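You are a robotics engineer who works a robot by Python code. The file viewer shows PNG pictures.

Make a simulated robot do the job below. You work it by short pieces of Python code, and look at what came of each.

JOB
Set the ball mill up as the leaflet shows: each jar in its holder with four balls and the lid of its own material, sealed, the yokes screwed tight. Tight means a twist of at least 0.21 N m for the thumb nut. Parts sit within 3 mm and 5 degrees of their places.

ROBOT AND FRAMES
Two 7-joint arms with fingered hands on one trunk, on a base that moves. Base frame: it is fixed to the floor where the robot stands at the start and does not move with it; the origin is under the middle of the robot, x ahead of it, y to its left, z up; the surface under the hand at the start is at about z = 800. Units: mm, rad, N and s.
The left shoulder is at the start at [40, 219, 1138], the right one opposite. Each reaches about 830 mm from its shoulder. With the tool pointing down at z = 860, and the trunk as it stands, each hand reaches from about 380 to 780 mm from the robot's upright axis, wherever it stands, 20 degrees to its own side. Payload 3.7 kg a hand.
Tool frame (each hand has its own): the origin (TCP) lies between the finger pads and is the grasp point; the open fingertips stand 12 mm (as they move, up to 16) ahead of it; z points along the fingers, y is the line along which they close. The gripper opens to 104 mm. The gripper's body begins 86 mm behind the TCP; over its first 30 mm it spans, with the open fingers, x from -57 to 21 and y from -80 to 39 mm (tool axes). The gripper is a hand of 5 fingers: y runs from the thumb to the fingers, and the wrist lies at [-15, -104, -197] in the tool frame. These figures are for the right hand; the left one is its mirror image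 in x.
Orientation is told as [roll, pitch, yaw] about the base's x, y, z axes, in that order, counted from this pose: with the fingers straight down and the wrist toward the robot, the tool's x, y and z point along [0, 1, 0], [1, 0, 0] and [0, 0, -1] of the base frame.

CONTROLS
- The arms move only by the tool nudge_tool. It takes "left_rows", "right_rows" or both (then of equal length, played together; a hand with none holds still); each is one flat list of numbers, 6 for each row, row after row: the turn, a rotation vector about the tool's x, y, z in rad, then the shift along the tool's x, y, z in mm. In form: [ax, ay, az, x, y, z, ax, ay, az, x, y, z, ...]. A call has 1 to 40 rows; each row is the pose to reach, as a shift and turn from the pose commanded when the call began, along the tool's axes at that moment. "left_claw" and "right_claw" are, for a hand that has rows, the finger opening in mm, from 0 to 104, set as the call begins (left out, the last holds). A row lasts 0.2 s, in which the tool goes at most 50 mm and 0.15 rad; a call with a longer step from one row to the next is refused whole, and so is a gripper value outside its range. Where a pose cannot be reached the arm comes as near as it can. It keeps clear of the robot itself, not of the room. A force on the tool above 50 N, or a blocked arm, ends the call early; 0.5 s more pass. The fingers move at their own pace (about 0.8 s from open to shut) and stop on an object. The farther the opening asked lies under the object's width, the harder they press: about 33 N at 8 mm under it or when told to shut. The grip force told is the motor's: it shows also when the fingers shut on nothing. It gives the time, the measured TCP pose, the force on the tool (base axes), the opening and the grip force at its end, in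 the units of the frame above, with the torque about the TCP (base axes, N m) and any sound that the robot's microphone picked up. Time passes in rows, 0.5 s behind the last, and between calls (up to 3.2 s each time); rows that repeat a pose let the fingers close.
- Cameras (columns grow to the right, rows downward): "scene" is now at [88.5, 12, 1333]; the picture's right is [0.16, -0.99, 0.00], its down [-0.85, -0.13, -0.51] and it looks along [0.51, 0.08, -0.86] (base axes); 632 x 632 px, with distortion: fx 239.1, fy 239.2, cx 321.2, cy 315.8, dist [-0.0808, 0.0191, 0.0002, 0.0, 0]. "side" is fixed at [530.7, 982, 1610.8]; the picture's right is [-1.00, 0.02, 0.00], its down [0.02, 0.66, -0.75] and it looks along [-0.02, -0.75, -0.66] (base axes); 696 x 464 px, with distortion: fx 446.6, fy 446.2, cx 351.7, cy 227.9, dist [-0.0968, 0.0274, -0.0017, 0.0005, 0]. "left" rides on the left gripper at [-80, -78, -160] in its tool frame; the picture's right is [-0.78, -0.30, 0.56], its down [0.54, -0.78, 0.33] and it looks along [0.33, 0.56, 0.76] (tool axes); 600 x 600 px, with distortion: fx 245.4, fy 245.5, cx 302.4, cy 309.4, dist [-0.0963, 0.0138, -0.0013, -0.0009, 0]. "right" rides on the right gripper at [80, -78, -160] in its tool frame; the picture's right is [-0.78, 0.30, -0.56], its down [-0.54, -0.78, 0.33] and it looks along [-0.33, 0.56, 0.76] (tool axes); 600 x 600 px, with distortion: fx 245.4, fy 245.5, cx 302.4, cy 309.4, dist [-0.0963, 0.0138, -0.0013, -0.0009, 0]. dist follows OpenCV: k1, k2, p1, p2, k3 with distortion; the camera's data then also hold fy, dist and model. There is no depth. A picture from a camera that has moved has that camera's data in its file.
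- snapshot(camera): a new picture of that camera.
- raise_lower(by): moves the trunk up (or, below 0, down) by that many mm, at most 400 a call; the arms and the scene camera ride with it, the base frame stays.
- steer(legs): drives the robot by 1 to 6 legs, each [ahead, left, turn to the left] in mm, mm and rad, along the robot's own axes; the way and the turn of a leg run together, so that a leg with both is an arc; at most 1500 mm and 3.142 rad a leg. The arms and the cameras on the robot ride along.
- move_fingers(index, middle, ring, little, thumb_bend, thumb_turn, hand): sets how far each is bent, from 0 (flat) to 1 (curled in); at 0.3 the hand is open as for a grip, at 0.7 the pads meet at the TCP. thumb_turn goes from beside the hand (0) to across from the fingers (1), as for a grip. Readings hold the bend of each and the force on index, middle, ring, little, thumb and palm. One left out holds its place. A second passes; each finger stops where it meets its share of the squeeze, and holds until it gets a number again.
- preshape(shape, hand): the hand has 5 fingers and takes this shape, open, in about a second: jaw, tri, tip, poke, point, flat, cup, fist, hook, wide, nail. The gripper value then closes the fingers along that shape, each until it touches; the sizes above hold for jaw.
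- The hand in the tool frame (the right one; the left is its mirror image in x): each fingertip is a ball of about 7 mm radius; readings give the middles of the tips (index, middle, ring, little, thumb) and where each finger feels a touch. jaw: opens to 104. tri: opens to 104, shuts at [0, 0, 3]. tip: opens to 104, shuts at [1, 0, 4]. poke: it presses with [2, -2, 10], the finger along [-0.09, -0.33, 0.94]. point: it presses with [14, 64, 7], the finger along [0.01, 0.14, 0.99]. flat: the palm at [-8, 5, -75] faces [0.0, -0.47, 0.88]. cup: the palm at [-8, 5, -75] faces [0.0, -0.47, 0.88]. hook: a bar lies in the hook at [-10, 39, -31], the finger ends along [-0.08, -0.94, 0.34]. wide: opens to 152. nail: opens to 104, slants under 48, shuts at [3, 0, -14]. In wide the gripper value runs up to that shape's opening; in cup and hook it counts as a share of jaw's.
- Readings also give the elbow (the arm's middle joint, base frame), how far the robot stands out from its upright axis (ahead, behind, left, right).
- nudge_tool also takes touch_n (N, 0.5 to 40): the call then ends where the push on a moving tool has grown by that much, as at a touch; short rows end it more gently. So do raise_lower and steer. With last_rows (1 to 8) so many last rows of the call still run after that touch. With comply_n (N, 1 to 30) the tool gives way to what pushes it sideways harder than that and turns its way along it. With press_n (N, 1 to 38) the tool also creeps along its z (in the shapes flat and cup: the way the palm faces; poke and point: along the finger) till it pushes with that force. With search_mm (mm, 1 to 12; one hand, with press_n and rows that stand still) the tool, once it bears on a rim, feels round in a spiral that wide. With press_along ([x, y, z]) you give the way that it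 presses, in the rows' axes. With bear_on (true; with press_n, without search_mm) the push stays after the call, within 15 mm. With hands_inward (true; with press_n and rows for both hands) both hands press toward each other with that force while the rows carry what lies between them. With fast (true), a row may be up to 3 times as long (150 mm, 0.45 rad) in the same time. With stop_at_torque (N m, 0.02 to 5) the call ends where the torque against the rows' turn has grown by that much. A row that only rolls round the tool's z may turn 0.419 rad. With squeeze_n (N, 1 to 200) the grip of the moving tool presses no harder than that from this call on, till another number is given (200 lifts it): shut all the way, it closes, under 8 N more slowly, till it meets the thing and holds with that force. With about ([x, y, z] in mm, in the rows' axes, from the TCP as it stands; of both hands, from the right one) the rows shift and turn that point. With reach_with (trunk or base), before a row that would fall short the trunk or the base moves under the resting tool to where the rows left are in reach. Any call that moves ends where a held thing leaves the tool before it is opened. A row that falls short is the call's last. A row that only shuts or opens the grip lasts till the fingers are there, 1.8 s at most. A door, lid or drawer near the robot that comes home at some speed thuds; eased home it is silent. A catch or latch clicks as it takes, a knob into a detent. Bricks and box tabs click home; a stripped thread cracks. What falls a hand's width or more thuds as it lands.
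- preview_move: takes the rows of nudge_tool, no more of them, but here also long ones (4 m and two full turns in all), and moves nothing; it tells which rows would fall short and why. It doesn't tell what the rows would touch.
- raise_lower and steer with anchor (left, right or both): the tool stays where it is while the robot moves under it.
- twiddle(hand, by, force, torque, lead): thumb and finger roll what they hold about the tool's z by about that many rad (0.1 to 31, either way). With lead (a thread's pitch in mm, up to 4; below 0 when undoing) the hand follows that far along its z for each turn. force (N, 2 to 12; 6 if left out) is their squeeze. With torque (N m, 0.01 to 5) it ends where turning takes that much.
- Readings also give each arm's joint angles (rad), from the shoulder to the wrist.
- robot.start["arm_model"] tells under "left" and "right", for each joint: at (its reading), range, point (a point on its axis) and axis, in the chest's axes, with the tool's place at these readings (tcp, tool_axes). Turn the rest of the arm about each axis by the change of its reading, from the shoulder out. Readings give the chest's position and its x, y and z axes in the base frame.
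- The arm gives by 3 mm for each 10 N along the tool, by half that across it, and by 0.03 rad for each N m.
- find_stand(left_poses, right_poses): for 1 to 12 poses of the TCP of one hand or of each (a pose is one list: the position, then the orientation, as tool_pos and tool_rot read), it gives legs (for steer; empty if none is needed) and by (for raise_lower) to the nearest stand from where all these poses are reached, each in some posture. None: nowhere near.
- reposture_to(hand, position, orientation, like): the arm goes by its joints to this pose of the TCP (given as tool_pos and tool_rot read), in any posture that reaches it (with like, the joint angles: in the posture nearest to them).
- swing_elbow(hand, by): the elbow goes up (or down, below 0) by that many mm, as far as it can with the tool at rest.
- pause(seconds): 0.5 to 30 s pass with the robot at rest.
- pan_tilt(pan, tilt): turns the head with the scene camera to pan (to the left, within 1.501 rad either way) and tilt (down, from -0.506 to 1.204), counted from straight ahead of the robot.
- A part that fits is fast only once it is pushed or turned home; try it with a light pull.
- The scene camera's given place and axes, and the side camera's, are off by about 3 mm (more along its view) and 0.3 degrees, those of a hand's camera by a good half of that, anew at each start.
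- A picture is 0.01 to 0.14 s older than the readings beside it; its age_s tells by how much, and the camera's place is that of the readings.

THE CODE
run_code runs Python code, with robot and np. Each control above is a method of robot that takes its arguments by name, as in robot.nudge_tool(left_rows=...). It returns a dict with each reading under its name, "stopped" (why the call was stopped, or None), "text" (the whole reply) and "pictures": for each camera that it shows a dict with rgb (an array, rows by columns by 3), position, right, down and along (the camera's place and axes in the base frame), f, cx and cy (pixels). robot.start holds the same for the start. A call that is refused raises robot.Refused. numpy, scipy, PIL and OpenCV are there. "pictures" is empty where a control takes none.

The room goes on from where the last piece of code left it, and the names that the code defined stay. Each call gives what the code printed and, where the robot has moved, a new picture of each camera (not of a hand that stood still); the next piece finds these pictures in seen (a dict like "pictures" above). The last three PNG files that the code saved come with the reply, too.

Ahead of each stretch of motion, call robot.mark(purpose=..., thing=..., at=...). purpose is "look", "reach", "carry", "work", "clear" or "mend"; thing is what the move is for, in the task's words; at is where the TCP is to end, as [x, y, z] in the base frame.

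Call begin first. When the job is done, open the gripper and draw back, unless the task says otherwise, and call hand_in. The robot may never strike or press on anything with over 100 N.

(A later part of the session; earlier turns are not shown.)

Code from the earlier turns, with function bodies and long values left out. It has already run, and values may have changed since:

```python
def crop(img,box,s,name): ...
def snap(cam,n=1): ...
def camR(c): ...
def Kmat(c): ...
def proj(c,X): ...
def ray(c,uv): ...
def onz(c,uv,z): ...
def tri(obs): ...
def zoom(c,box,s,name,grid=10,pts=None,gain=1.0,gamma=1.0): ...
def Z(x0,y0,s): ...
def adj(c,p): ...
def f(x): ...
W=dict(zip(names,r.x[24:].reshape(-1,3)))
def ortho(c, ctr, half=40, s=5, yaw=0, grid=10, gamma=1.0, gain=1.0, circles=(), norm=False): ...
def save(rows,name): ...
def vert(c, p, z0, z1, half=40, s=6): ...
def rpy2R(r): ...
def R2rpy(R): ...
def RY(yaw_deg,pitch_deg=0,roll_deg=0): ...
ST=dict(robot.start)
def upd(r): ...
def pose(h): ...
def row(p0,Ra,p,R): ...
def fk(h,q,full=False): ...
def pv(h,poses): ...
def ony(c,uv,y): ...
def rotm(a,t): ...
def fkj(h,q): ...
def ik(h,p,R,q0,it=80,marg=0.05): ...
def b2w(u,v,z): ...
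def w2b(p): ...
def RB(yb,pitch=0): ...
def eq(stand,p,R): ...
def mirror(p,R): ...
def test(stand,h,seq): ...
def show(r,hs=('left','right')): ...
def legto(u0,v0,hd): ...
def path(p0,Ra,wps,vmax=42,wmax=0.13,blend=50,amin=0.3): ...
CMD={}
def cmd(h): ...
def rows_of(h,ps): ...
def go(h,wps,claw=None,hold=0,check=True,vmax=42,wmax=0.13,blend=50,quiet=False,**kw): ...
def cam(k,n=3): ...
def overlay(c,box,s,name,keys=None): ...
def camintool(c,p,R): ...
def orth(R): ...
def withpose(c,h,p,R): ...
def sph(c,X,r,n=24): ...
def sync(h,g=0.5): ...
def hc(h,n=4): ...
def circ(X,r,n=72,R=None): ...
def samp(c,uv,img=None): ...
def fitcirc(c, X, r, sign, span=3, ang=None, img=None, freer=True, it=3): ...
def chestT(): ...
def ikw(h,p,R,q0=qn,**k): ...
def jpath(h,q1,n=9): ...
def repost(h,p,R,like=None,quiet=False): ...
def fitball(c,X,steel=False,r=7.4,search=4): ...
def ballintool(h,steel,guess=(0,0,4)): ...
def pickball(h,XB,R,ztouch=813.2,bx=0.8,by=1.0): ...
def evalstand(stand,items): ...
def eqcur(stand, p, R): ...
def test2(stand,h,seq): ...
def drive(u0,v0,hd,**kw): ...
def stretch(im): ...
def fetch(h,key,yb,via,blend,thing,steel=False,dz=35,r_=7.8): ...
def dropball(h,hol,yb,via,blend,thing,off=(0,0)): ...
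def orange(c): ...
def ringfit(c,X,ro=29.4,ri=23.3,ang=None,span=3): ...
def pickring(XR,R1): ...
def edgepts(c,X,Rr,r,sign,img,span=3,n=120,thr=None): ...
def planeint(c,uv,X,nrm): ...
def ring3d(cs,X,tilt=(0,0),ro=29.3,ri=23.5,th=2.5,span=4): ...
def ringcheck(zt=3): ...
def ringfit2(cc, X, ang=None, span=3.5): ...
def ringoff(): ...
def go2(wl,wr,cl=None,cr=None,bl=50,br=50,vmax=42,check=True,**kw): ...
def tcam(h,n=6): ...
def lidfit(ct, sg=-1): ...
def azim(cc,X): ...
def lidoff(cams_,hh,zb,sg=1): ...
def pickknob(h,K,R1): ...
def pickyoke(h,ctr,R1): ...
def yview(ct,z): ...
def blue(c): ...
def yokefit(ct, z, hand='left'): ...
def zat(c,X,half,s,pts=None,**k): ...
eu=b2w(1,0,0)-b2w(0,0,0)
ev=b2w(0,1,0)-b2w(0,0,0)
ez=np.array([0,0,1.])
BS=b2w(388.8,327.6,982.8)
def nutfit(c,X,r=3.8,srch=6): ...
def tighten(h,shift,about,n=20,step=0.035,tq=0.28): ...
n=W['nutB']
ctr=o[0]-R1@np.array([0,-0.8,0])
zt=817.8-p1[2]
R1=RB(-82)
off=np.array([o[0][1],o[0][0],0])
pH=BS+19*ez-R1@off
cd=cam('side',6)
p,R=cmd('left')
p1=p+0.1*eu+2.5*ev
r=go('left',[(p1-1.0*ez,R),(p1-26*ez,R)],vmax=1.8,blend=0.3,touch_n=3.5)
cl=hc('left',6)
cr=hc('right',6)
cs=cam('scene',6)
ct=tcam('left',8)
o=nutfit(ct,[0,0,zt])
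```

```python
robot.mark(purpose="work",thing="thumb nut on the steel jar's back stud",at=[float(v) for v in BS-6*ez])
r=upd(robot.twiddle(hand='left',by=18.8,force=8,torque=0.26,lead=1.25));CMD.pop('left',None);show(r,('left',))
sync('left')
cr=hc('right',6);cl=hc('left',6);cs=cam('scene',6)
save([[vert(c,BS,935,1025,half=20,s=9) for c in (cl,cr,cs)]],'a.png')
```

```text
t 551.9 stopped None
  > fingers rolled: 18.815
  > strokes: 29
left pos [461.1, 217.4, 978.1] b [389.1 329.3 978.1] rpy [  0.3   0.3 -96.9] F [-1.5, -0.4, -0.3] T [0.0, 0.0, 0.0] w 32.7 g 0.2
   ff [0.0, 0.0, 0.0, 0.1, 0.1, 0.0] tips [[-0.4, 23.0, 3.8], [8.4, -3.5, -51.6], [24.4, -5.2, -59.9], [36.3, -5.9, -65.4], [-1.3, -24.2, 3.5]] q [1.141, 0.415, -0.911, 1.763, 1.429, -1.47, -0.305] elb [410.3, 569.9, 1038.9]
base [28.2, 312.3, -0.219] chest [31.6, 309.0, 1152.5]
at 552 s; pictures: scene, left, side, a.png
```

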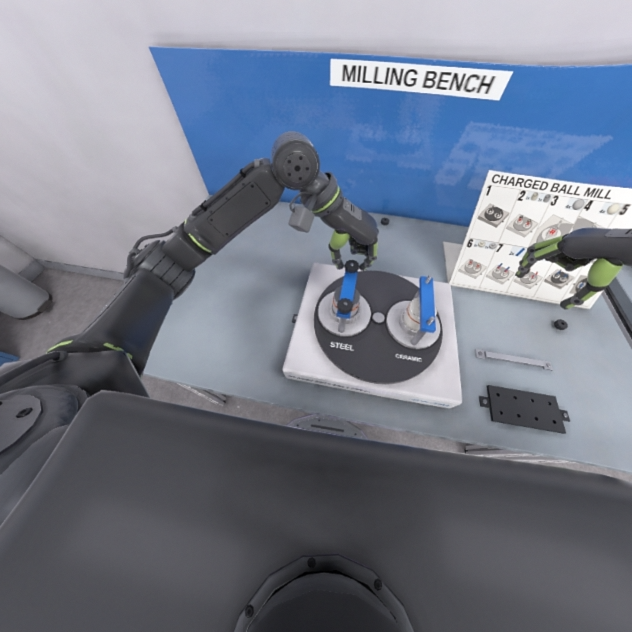

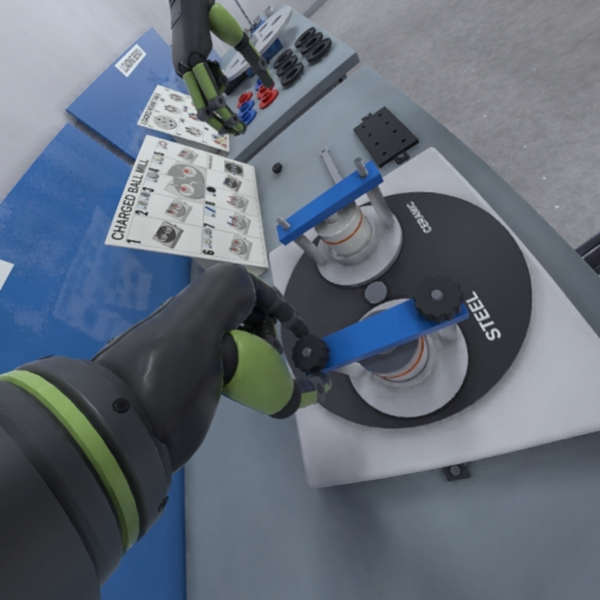

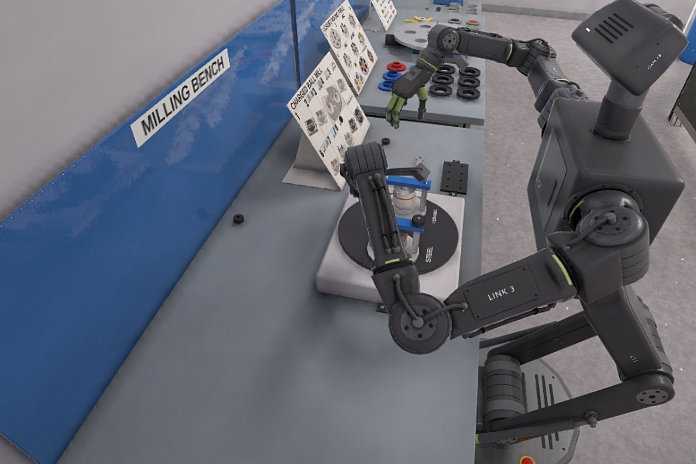

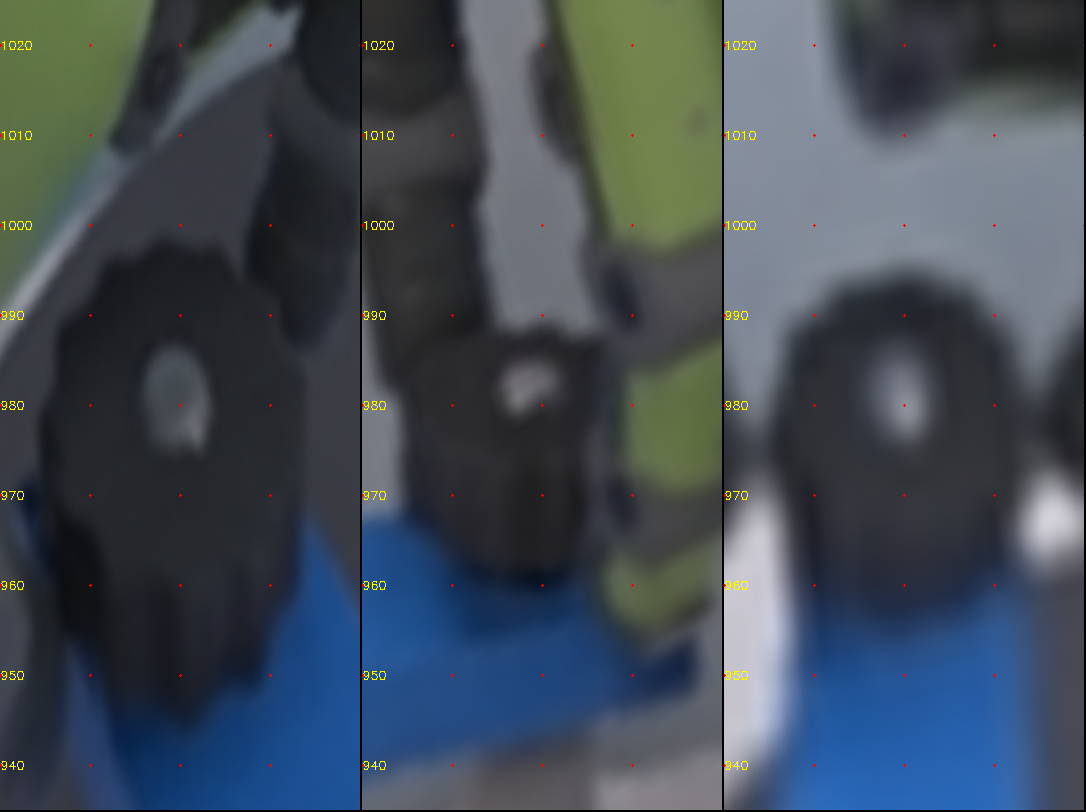

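```python
r=upd(robot.twiddle(hand='left',by=5,force=12,torque=0.27,lead=1.0));CMD.pop('left',None);show(r,('left',))
sync('left')
cr=hc('right',6);cl=hc('left',6);cs=cam('scene',6)
save([[vert(c,BS,935,1025,half=20,s=9) for c in (cl,cr,cs)]],'a.png')
ct0=tcam('left',8);save([ortho(ct0,[0,0,981-cmd('left')[0][2]],30,10,yaw=np.pi/2,gamma=0.5)],'b.png')
```

```text
t 576.5 stopped None
  > fingers rolled: 5.027
  > strokes: 11
left pos [461.2, 217.4, 978.1] b [389.2 329.4 978.1] rpy [  0.3   0.3 -96.9] F [0.4, 0.1, 0.5] T [-0.03, 0.03, 0.02] w 31.9 g 0.1
   ff [0.1, 0.0, 0.0, 0.1, 0.0, 0.1] tips [[0.0, 24.1, 4.1], [8.0, -4.8, -50.3], [24.9, -6.8, -59.1], [36.2, -7.5, -65.0], [-1.1, -24.0, 2.6]] q [1.141, 0.415, -0.911, 1.763, 1.429, -1.47, -0.305] elb [410.3, 569.9, 1038.9]
    left_mean force [0.18, -0.24, -0.06]
base [28.2, 312.3, -0.219] chest [31.6, 309.0, 1152.5]
at 576 s; pictures: scene, side, a.png, b.png
```

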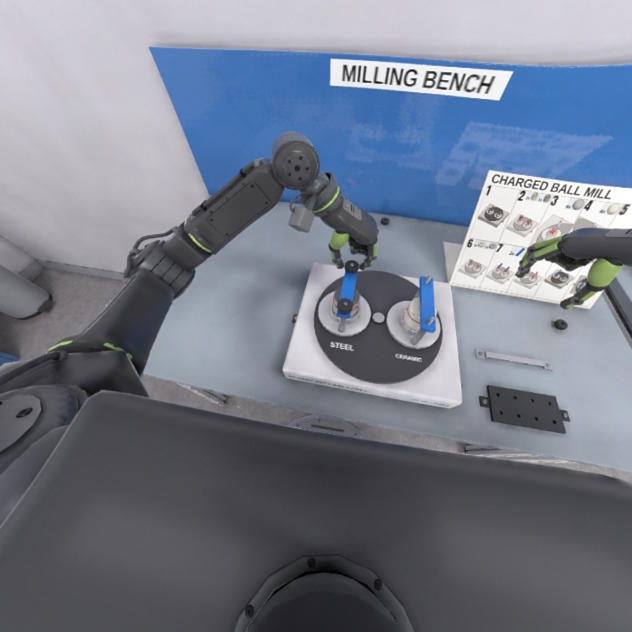

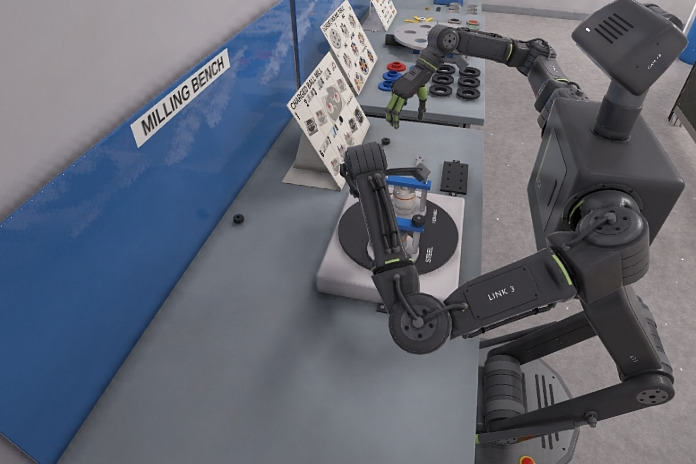

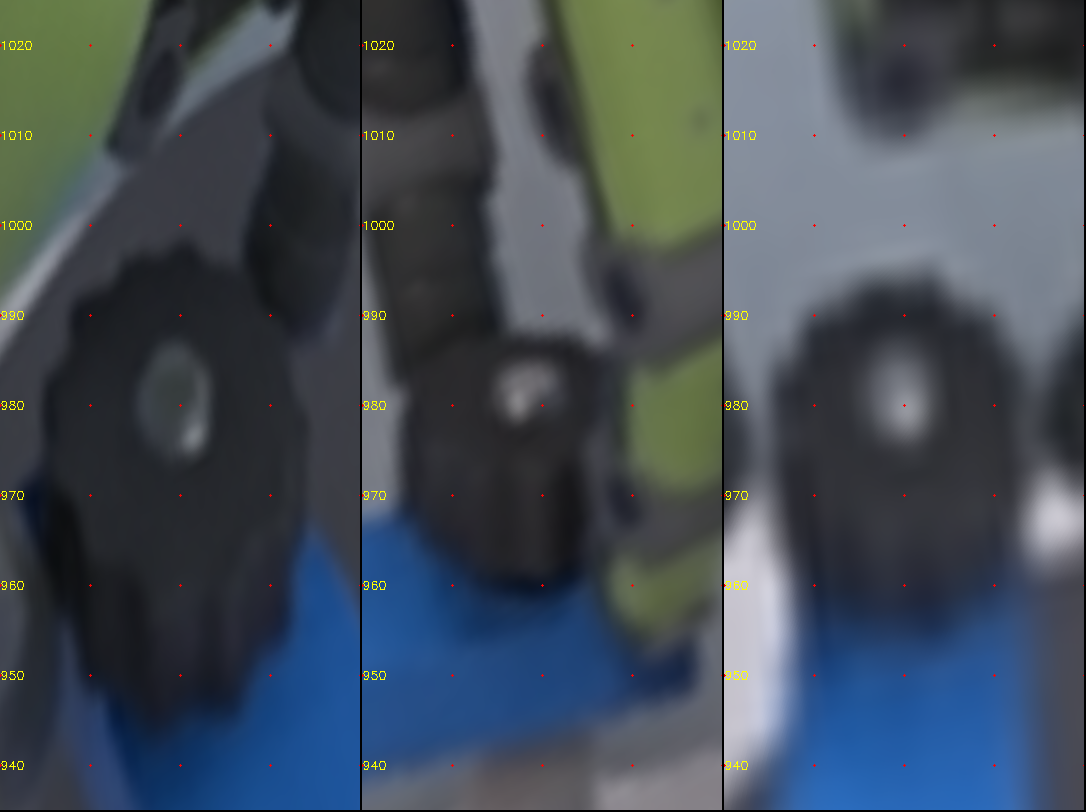

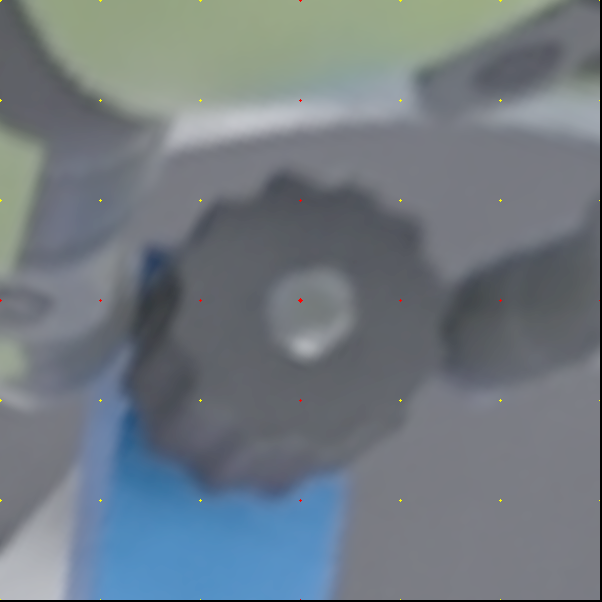

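```python
p,R=cmd('left')
r=go('left',[(p+R@np.array([-1.0,1.0,1.5]),R)],claw=10,hold=4,squeeze_n=22)
ct1=tcam('left',8)
F=np.array(r['left_wrist_force'])
if np.hypot(*F[:2])<4:
    r=tighten('left',[0,0,0],[0,0,0])
sync('left')
ct2=tcam('left',8)
save([ortho(c,[0,0,4.4],30,10,yaw=np.pi/2,gamma=0.5) for c in (ct1,ct2)],'a.png')
```

```text
t 577.9 stopped None
  > left joints allow a turn about the tool's z of: [2.618, -3.491]
left pos [461.8, 217.2, 977.1] b [389.8 329.3 977.1] rpy [  0.3   0.3 -96.9] F [2.9, -0.9, 0.4] T [0.01, -0.01, -0.01] w 23.3 g 21.6
   ff [18.4, 0.0, 0.0, 0.1, 18.9, 0.1] tips [[-1.3, 17.8, 4.3], [9.2, -3.7, -56.6], [25.3, -6.6, -63.7], [36.1, -7.0, -68.8], [1.2, -17.4, 2.5]] q [1.14, 0.415, -0.911, 1.766, 1.428, -1.468, -0.302] elb [411.1, 566.0, 1039.0]
    left_mean force [1.66, -0.42, 0.63]
    left_touch [[-1.3, 15.4, 3.6], None, None, None, [-0.1, -14.2, 3.1]]
base [28.2, 312.3, -0.219] chest [32.1, 308.9, 1152.5]
t 583.5 stopped stopped in row 18 (left hand): the torque grew by the amount asked; the commanded pose is now the measured one
  > left joints allow a turn about the tool's z of: [2.094, -4.014]
  > stopped in row 18 (left hand): the torque grew by the amount asked; the commanded pose is now the measured one
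left pos [460.9, 218.0, 976.6] b [388.8 329.9 976.6] rpy [-1.000e-01  3.000e-01 -1.267e+02] F [-0.4, 2.7, 0.5] T [-0.03, -0.02, 0.31] w 22.6 g 22.3
   ff [21.7, 0.0, 0.0, 0.1, 23.2, 0.0] tips [[-0.2, 18.5, 2.8], [9.2, -3.0, -59.5], [25.0, -5.8, -64.9], [37.1, -4.9, -69.6], [-1.8, -17.4, 1.8]] q [1.194, 0.304, -0.915, 1.504, 1.665, -1.656, -0.866] elb [417.7, 532.6, 1052.5]
    left_touch [[-0.1, 14.1, 4.2], None, None, None, [-0.7, -14.0, 1.9]]
base [28.2, 312.3, -0.219] chest [31.6, 309.3, 1152.5]
at 583 s; pictures: scene, left, side, a.png
```

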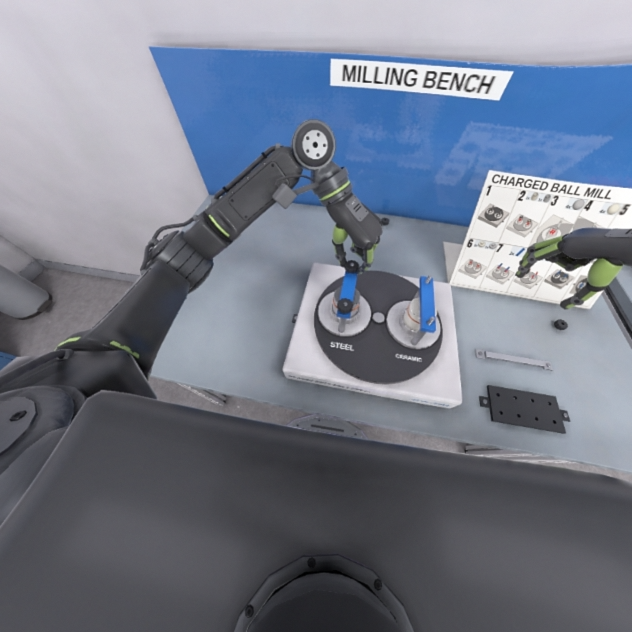

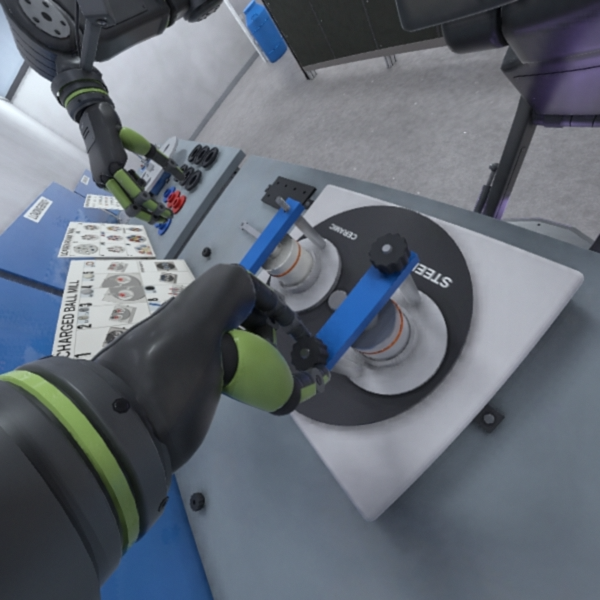

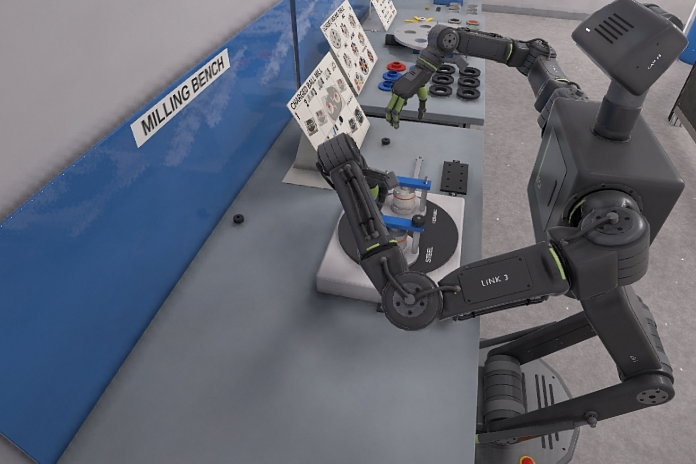

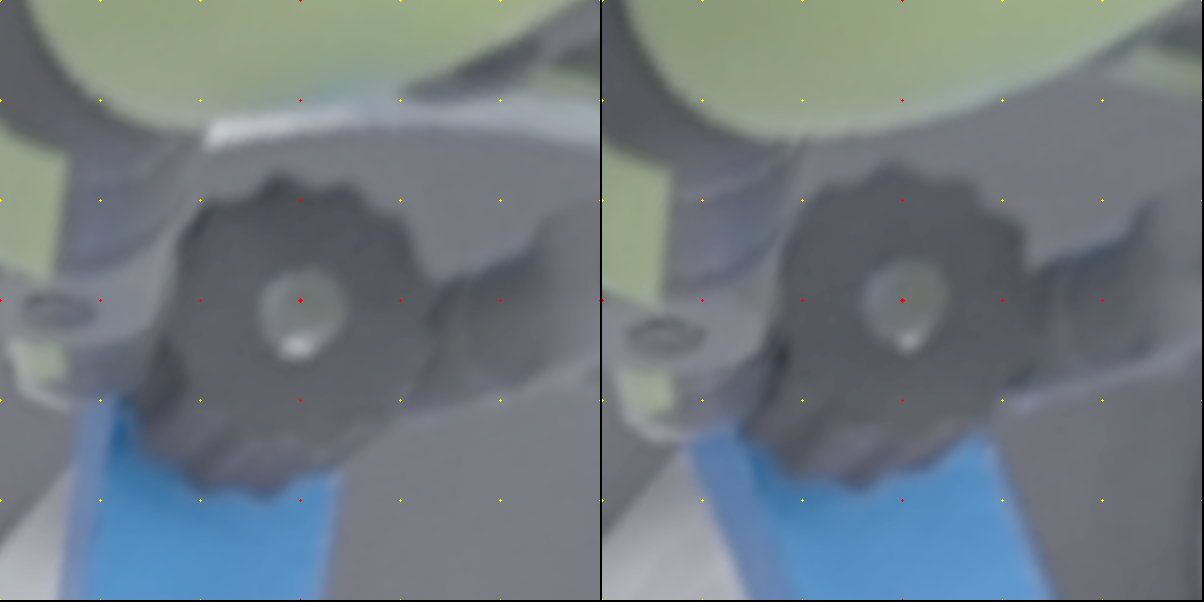

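```python
sync('right')
nD=W['nutD'];nA=W['nutA']
FC=b2w(288.8,167.7,982.8);BC=b2w(388.6,167.5,982.8)
for yb in (0,20,35):
    print(yb,pv('right',[(b2w(430,-200,960),RB(yb)),(np.r_[nD[:2],845],RB(yb)),(np.r_[nD[:2],814],RB(yb)),(b2w(400,-150,1000),RB(yb+20)),(FC+40*ez,RB(75)),(FC-7*ez,RB(75)),(FC-7*ez,RB(45))])['text'][:200])
for st in [(50,330,5),(55,330,10),(40,330,15),(20,330,25),(60,360,5),(40,380,10)]:
    evalstand(st,[('right','nutA',(782,244,814),0),('right','nutA',(782,244,814),-15),('right','BC',(389,168,976),95),('right','BC',(389,168,976),65),('right','FC',(289,168,1030),60)])
cs=cam('scene',6);cd=cam('side',6);cl=hc('left',6);cr=hc('right',6)
save([ortho(c,b2w(800,244,801),100,3,yaw=np.radians(-15)) for c in (cs,cd)],'a.png')
```

```text
sync [ 0.4 -0.   0.2] [-0.06  0.03  0.03]
0 every row is in reach
right fingertips at the last pose, as now bent (base frame): [[354.0, 116.0, 972.0], [363.0, 100.0, 973.0], [329.0, 62.0, 1033.0], [333.0, 52.0, 1039.0], [284.0, 65.0, 973.0]]
20 every row is in reach
right fingertips at the last pose, as now bent (base frame): [[354.0, 116.0, 972.0], [363.0, 100.0, 973.0], [329.0, 62.0, 1033.0], [333.0, 52.0, 1039.0], [284.0, 65.0, 973.0]]
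35 every row is in reach
right fingertips at the last pose, as now bent (base frame): [[354.0, 116.0, 972.0], [363.0, 100.0, 973.0], [329.0, 62.0, 1033.0], [333.0, 52.0, 1039.0], [284.0, 65.0, 973.0]]
Traceback (most recent call last):
  File "code125", line 7, in <module>
    evalstand(st,[('right','nutA',(782,244,814),0),('right','nutA',(782,244,814),-15),('right','BC',(389,168,976),95),('right','BC',(389,168,976),65),('right','FC',(289,168,1030),60)])
    ~~~~~~~~~^^^^^^^^^^^^^^^^^^^^^^^^^^^^^^^^^^^^^^^^^^^^^^^^^^^^^^^^^^^^^^^^^^^^^^^^^^^^^^^^^^^^^^^^^^^^^^^^^^^^^^^^^^^^^^^^^^^^^^^^^^^^^^^^^^^^^^^^^^^^^^^^^^^^^^^^^^^^^^^^^^^^^^^^^^^
  File "code34", line 5, in evalstand
    p,R=eq(stand,b2w(*pb),RB(yb))
        ~~^^^^^^^^^^^^^^^^^^^^^^^
  File "code9", line 4, in eq
    u0,v0,hd,dz=stand
    ^^^^^^^^^^^
ValueError: not enough values to unpack (expected 4, got 3)
at 583 s; pictures: scene, side
```

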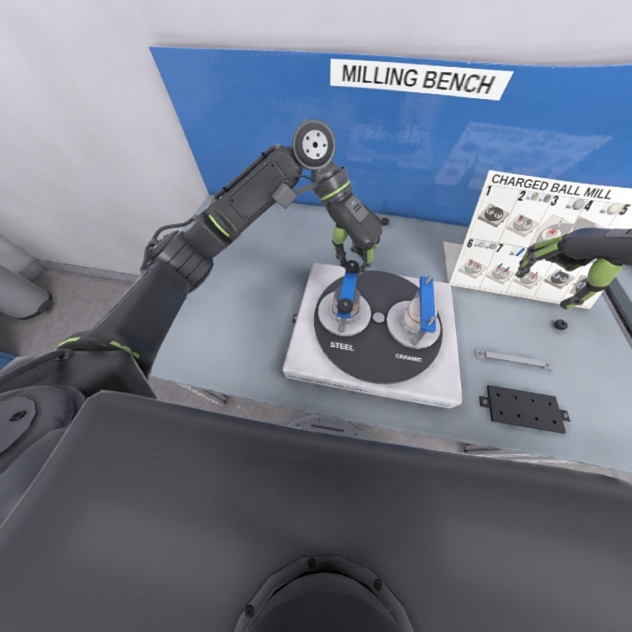

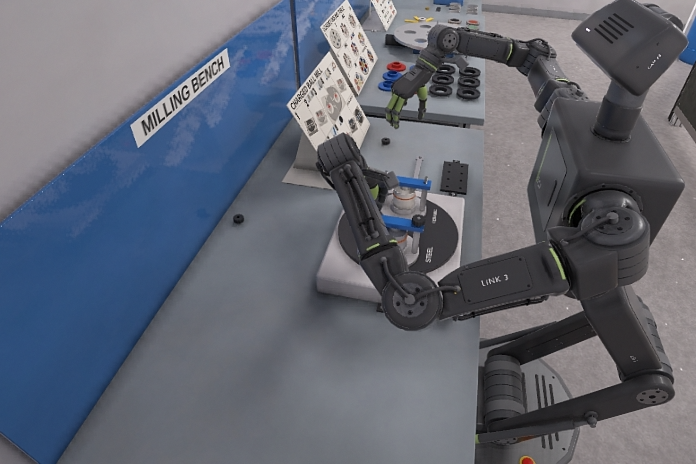

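```python
robot.mark(purpose="clear",thing="tightened thumb nut",at=[float(v) for v in b2w(345,395,1045)])
p,R=cmd('left')
r=go('left',[(p,R)],claw=42,hold=1,quiet=True);print(r['stopped'],r['left_tool_pos'],r['left_wrist_force'])
CMD.pop('left',None);sync('left');p,R=cmd('left')
robot.mark(purpose="reach",thing="third thumb nut",at=[float(v) for v in np.r_[nD[:2],814]])
R1=RB(20)
r=go2([(p+62*ez,R),(b2w(345,395,1045),RB(-92))],[(b2w(440,-230,930),RB(24)),(np.r_[nD[:2],880],R1),(np.r_[nD[:2],845],R1)],bl=25,br=30)
r=upd(robot.preshape(shape='tip',hand='right'));show(r,('right',))
CMD.pop('left',None);sync('left');sync('right')
cr=hc('right',8);o=nutfit(cr,nD);print(o)
save([ortho(cr,nD,30,10,yaw=np.radians(-15),gamma=0.6)],'a.png')
```

```text
None [460.9, 217.6, 976.5] [-0.2, -0.1, 0.8]
t 588.3 stopped None
  > left joints allow a turn about the tool's z of: [2.618, -3.84]
  > right joints allow a turn about the tool's z of: [0.349, -0.349]
left pos [435.0, 292.9, 1045.3] b [ 344.4  395.5 1045.3] rpy [   0.2   -0.2 -107.2] F [0.6, 0.0, -0.6] T [0.01, -0.01, 0.01] w 43.8 g 0.1
   ff [0.0, 0.0, 0.0, 0.0, 0.1, 0.0] tips [[-0.8, 28.2, 4.6], [8.5, -3.7, -46.7], [25.6, -6.9, -55.0], [35.5, -7.8, -62.0], [-0.5, -28.7, 3.0]] q [1.197, 0.564, -0.756, 1.878, 1.71, -1.642, -0.41] elb [403.7, 614.2, 1066.1]
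right pos [376.7, -374.2, 847.1] b [ 460.7 -264.   847.1] rpy [-0.1  0.1  5.2] F [-0.7, -0.4, 0.5] T [0.01, -0.01, -0.02] w 71.9 g 0.0
   ff [0.0, 0.1, 0.0, 0.0, 0.0, 0.0] tips [[8.2, 42.5, 4.2], [-9.1, 41.8, 3.3], [-25.6, -7.0, -56.5], [-35.6, -8.2, -62.5], [0.7, -44.3, 3.6]] q [1.375, 1.319, -1.719, 0.979, 2.262, -0.808, -0.96] elb [49.5, -226.2, 1131.8]
base [28.2, 312.3, -0.219] chest [32.4, 309.4, 1152.7]
t 589.2 stopped None
right pos [376.6, -374.1, 847.0] b [ 460.6 -263.9  847. ] rpy [-0.1  0.1  5.2] F [-1.3, 0.5, 0.0] T [-0.04, -0.01, 0.01] w 94.2 g 0.1
   ff [0.0, 0.0, 0.0, 0.1, 0.0, 0.0] tips [[0.1, 55.6, 2.7], [-8.9, -2.8, -42.8], [-25.6, -7.0, -56.5], [-35.6, -8.2, -62.5], [-0.7, -59.5, 0.7]] q [1.375, 1.319, -1.719, 0.979, 2.262, -0.808, -0.96] elb [49.5, -226.2, 1131.8]
base [28.2, 312.3, -0.219] chest [32.5, 309.4, 1152.7]
sync [1.3 0.3 1.4] [-0.09  0.08  0.19]
(array([ 373.5764986 , -375.43784751,  817.54741833]), 3.82, 0.1)
at 590 s; pictures: scene, right, left, side, a.png
```

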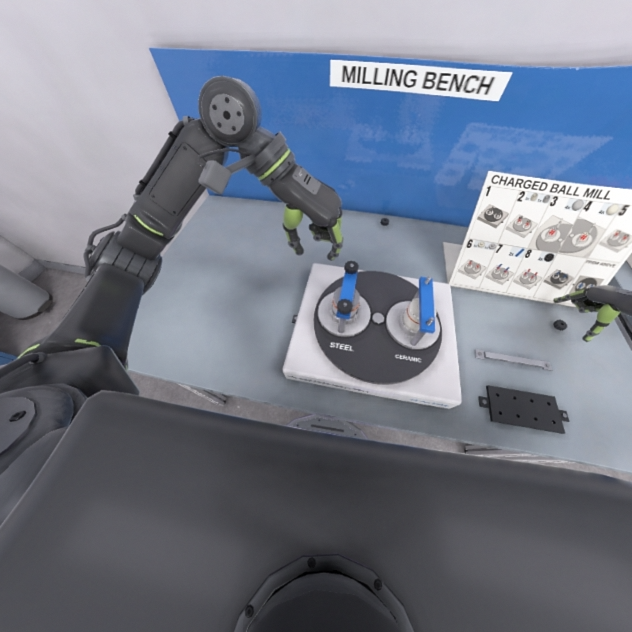

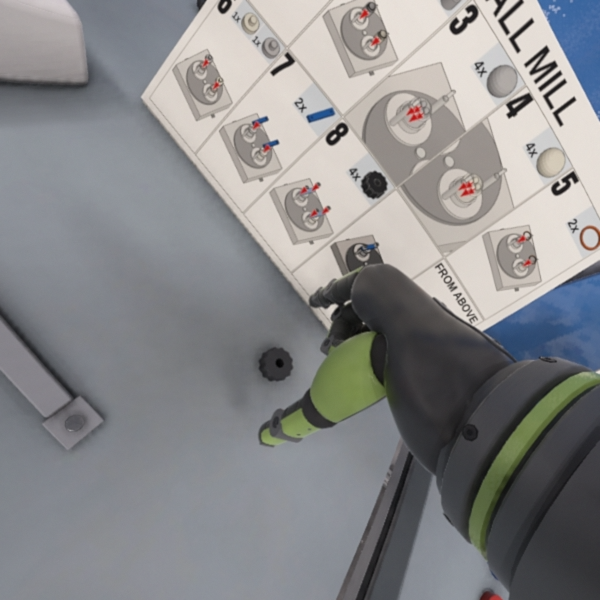

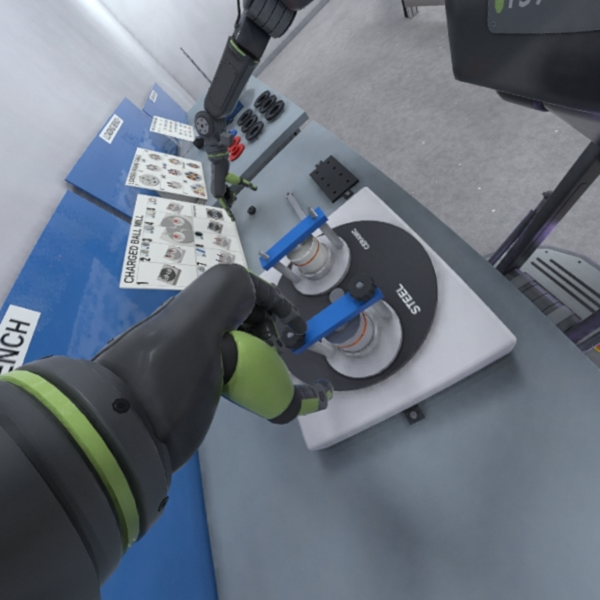

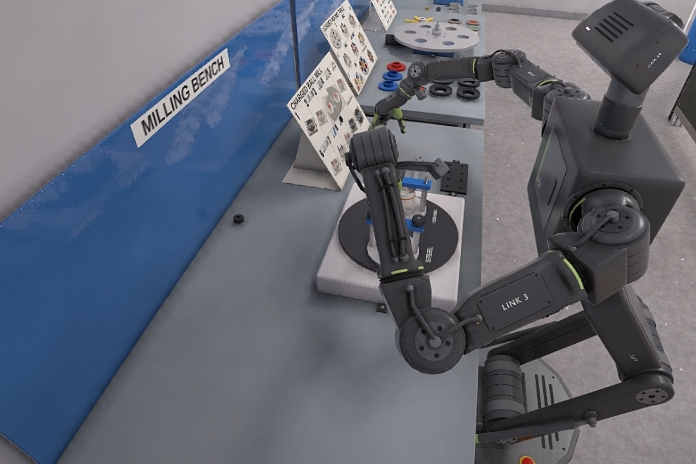

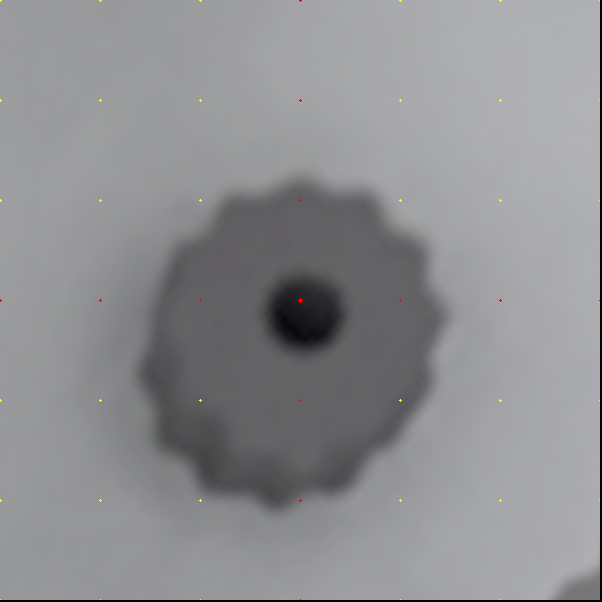

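```python
save([zoom(cr,(210,80,400,270),5,None,grid=0)],'b.png')
ctr=o[0]-R1@np.array([0,-0.6,0])
r=go('right',[(np.r_[ctr[:2],831],R1),(np.r_[ctr[:2],814.3],R1)],vmax=7,claw=38,hold=1,blend=3)
sync('right')
ct=tcam('right',8);p,R=cmd('right');zt=817.8-p[2]
o=nutfit(ct,[0,0,zt]);print('tool y,x',o)
save([ortho(ct,[0,0,zt],35,10,yaw=np.pi/2,gamma=0.6)],'a.png')
```

```text
t 591.3 stopped None
  > right joints allow a turn about the tool's z of: [0.349, -0.349]
right pos [374.1, -375.0, 816.1] b [ 458.4 -265.4  816.1] rpy [0.1 0.2 4.6] F [-0.1, 0.0, -0.5] T [-0.03, 0.03, -0.03] w 38.0 g 0.0
   ff [0.0, 0.0, 0.1, 0.0, 0.0, 0.0] tips [[-0.4, 25.0, 3.5], [-9.6, -4.2, -46.2], [-25.6, -7.0, -56.5], [-36.5, -8.9, -61.3], [-0.1, -26.8, 3.1]] q [1.274, 1.288, -1.696, 0.93, 2.344, -0.759, -1.035] elb [56.1, -223.6, 1121.9]
base [28.2, 312.3, -0.219] chest [32.5, 309.3, 1152.7]
sync [-0.3 -0.4  1.4] [ 0.03  0.23 -0.31]
tool y,x (array([0.22768701, 0.8000071 , 2.81824283]), 3.87, 0.05)
at 591 s; pictures: scene, right, side, b.png, a.png
```

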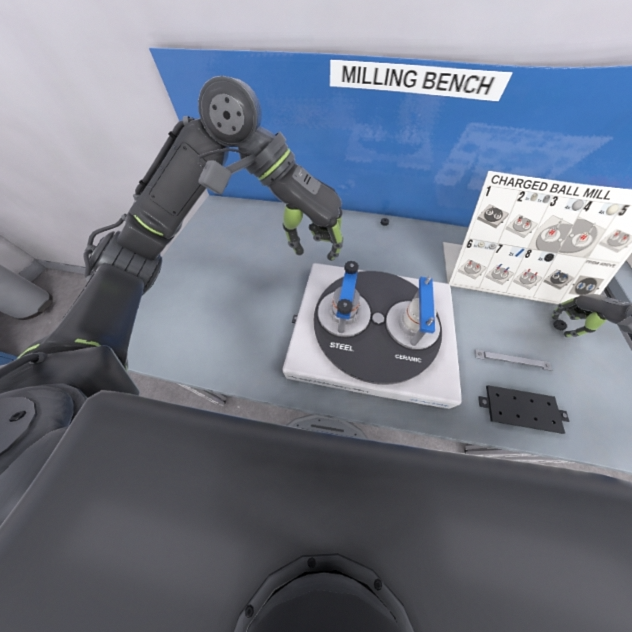

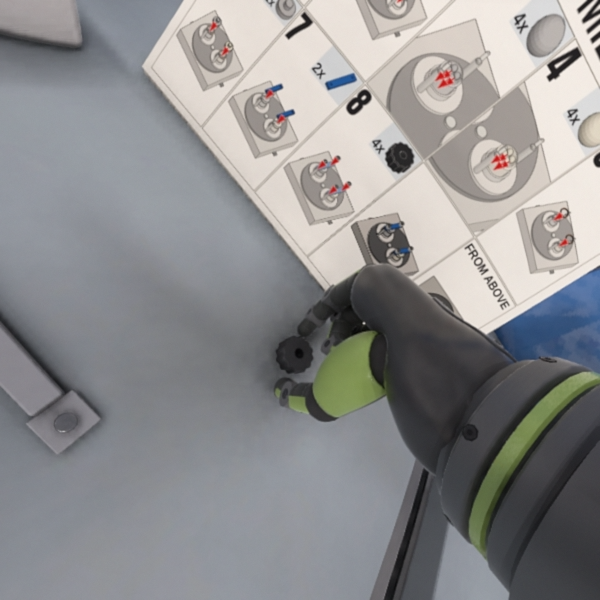

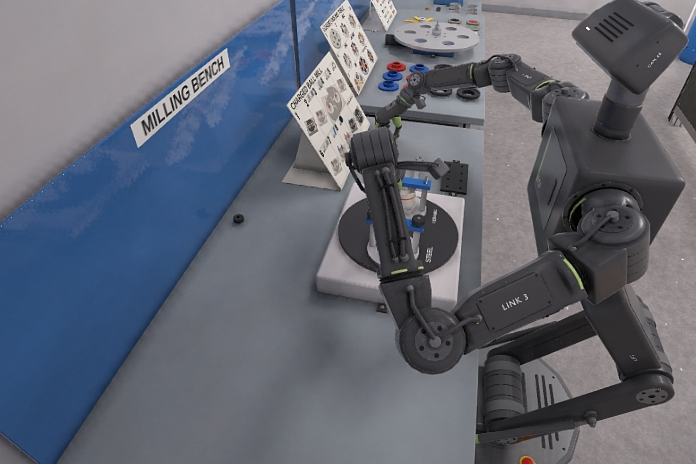

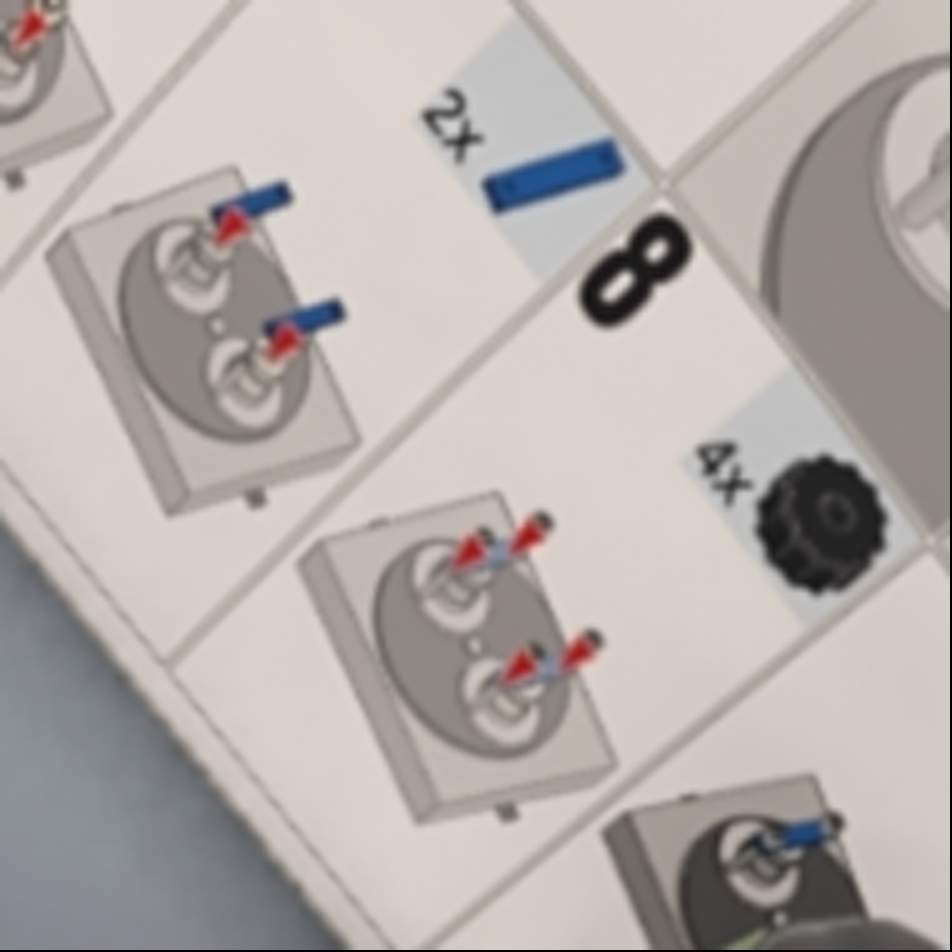

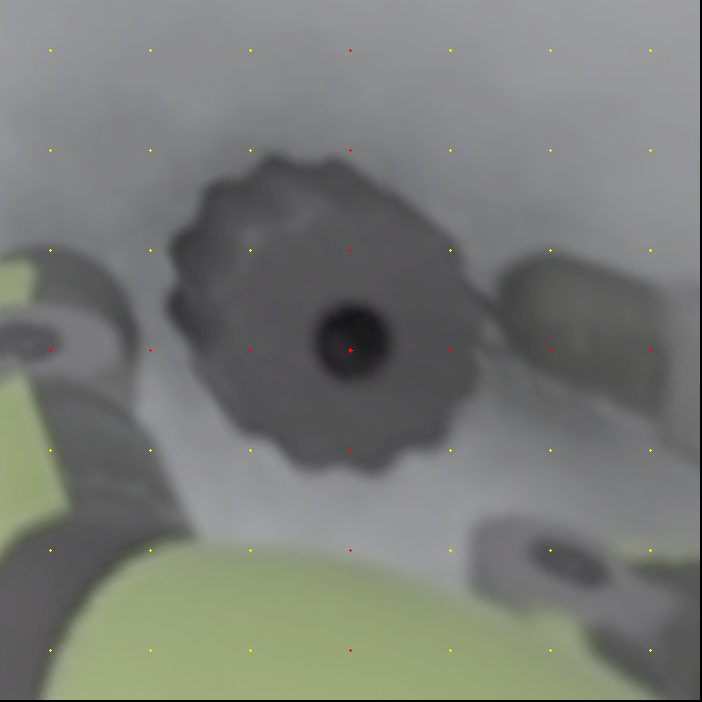

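```python
p,R=cmd('right')
p1=p+R@np.array([0.9,0.7,0.6])
r=go('right',[(p1,R)],claw=16,hold=4,squeeze_n=9,quiet=True);print(r['right_finger forces'],r['right_touch'],r['right_width'])
assert min(r['right_finger forces'][0],r['right_finger forces'][4])>4
ct=tcam('right',8);zt=817.8-p1[2]
o=nutfit(ct,[0,0,zt]);print('tool y,x',o)
robot.mark(purpose="carry",thing="thumb nut to the ceramic jar's front stud",at=[float(v) for v in FC+14*ez])
r=go('right',[(p1+14*ez-2*eu,R)],vmax=8,quiet=True);print(r['stopped'],r['right_touch'])
ct=tcam('right',8);o=nutfit(ct,[0,0,zt]);print('tool y,x',o)
```

```text
[7.0, 0.1, 0.1, 0.0, 7.1, 0.1] [[-1.0, 14.0, 3.6], None, None, None, [1.9, -15.2, 3.0]] 25.9
tool y,x (array([-0.23666372, -0.36125415,  3.41919842]), 3.84, 0.01)
None [[-1.3, 14.6, 4.5], None, None, None, [2.0, -14.3, 2.6]]
tool y,x (array([-0.15972071, -0.47744903,  3.41919842]), 3.85, 0.01)
at 594 s; pictures: scene, right, side
```

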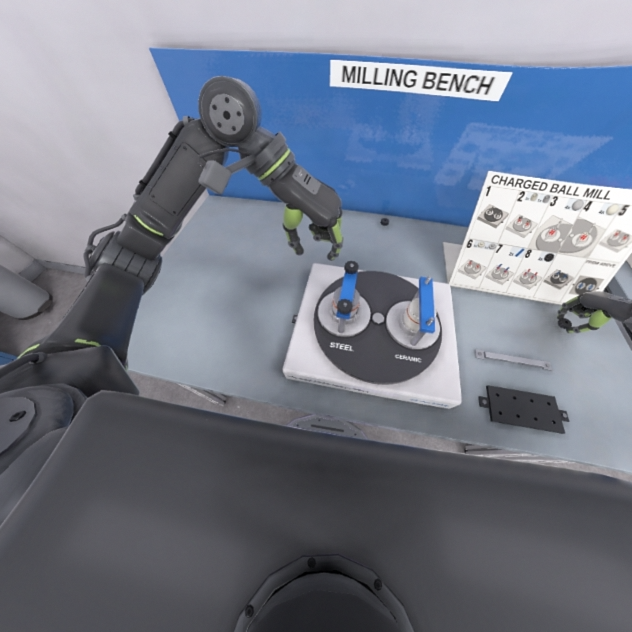

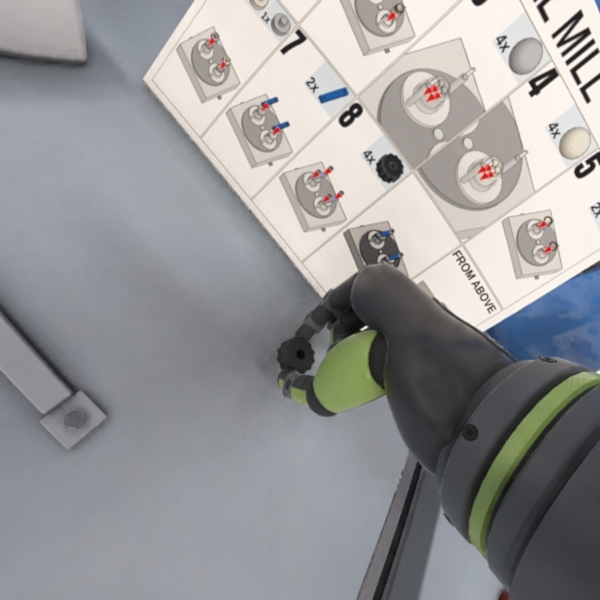

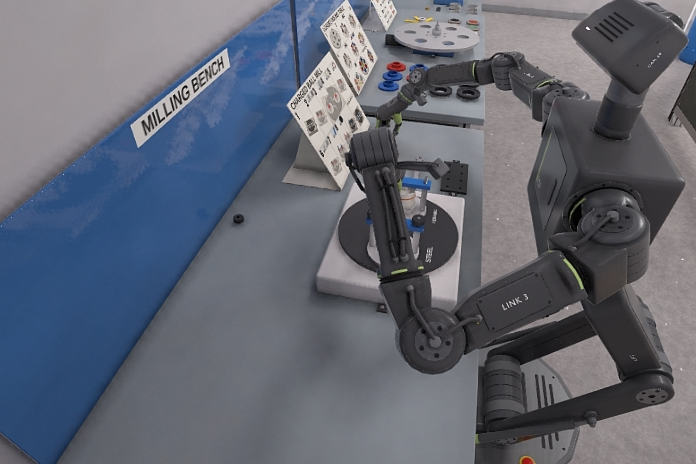

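```python
def qpath(h,wps,blend=40):
    q=np.array(ST[h+'_joint angles']);out=[]
    for p,R in path(*cmd(h),wps,40,0.13,blend):
        q,e1,e2,pts=ikw(h,p,R,q);out.append(np.r_[w2b(p),q,e1])
    return np.array(out)
np.set_printoptions(linewidth=200,suppress=True)
R1=RB(97);off=np.array([o[0][1],o[0][0],0]);pH=FC+19*ez-R1@off
wA=[(b2w(430,-200,900),RB(32)),(b2w(350,40,1020),RB(80)),(pH+22*ez,R1),(pH,R1)]
print(qpath('right',wA).round(2))
print(pv('right',wA+[(pH-26*ez,R1),(pH-26*ez,RB(62))])['text'][:300])
```

```text
[[ 452.81 -255.16  839.15    1.07    1.34   -1.31    1.04    2.1    -0.84   -0.91    0.03]
 [ 445.24 -236.86  859.33    0.94    1.38   -1.1     1.15    2.01   -0.9    -0.85    0.  ]
 [ 435.07 -211.8   885.57    0.86    1.43   -0.97    1.29    1.96   -0.95   -0.8     0.01]
 [ 424.51 -183.11  907.37    0.8     1.48   -0.88    1.43    1.93   -0.97   -0.73    0.01]
 [ 418.24 -164.72  917.64    0.76    1.47   -0.79    1.46    1.95   -1.05   -0.81    0.01]
 [ 407.47 -132.4   933.8     0.73    1.48   -0.73    1.56    1.95   -1.1    -0.81    0.02]
 [ 396.69 -100.08  949.96    0.73    1.47   -0.67    1.65    1.95   -1.16   -0.81    0.01]
 [ 385.92  -67.77  966.12    0.74    1.44   -0.62    1.72    1.94   -1.24   -0.8     0.01]
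 [ 375.15  -35.45  982.27    0.78    1.4    -0.59    1.79    1.94   -1.32   -0.78    0.02]
 [ 364.38   -3.14  998.43    0.85    1.34   -0.59    1.85    1.94   -1.4    -0.75    0.02]
 [ 355.33   23.   1010.44    0.94    1.28   -0.63    1.88    1.96   -1.47   -0.76    0.02]
 [ 342.56   54.44 1018.96    1.02    1.24   -0.69    1.94    1.97   -1.48   -0.71    0.02]
 [ 326.6    88.47 1021.44    1.09    1.19   -0.75    2.02    1.97   -1.46   -0.65    0.02]
 [ 310.22  122.41 1022.45    1.15    1.13   -0.82    2.09    1.97   -1.44   -0.6     0.02]
 [ 296.28  151.29 1022.16    1.21    1.06   -0.89    2.12    1.98   -1.44   -0.58    0.02]
 [ 288.31  167.79 1013.11    1.22    1.04   -0.94    2.16    1.95   -1.39   -0.55    0.02]
 [ 288.31  167.8  1001.8     1.21    1.05   -0.97    2.17    1.93   -1.36   -0.56    0.02]]
every row is in reach
right fingertips at the last pose, as now bent (base frame): [[333.0, 100.0, 971.0], [323.0, 78.0, 1034.0], [334.0, 65.0, 1041.0], [343.0, 57.0, 1046.0], [306.0, 71.0, 972.0]]
at 594 s; pictures: scene, side
```

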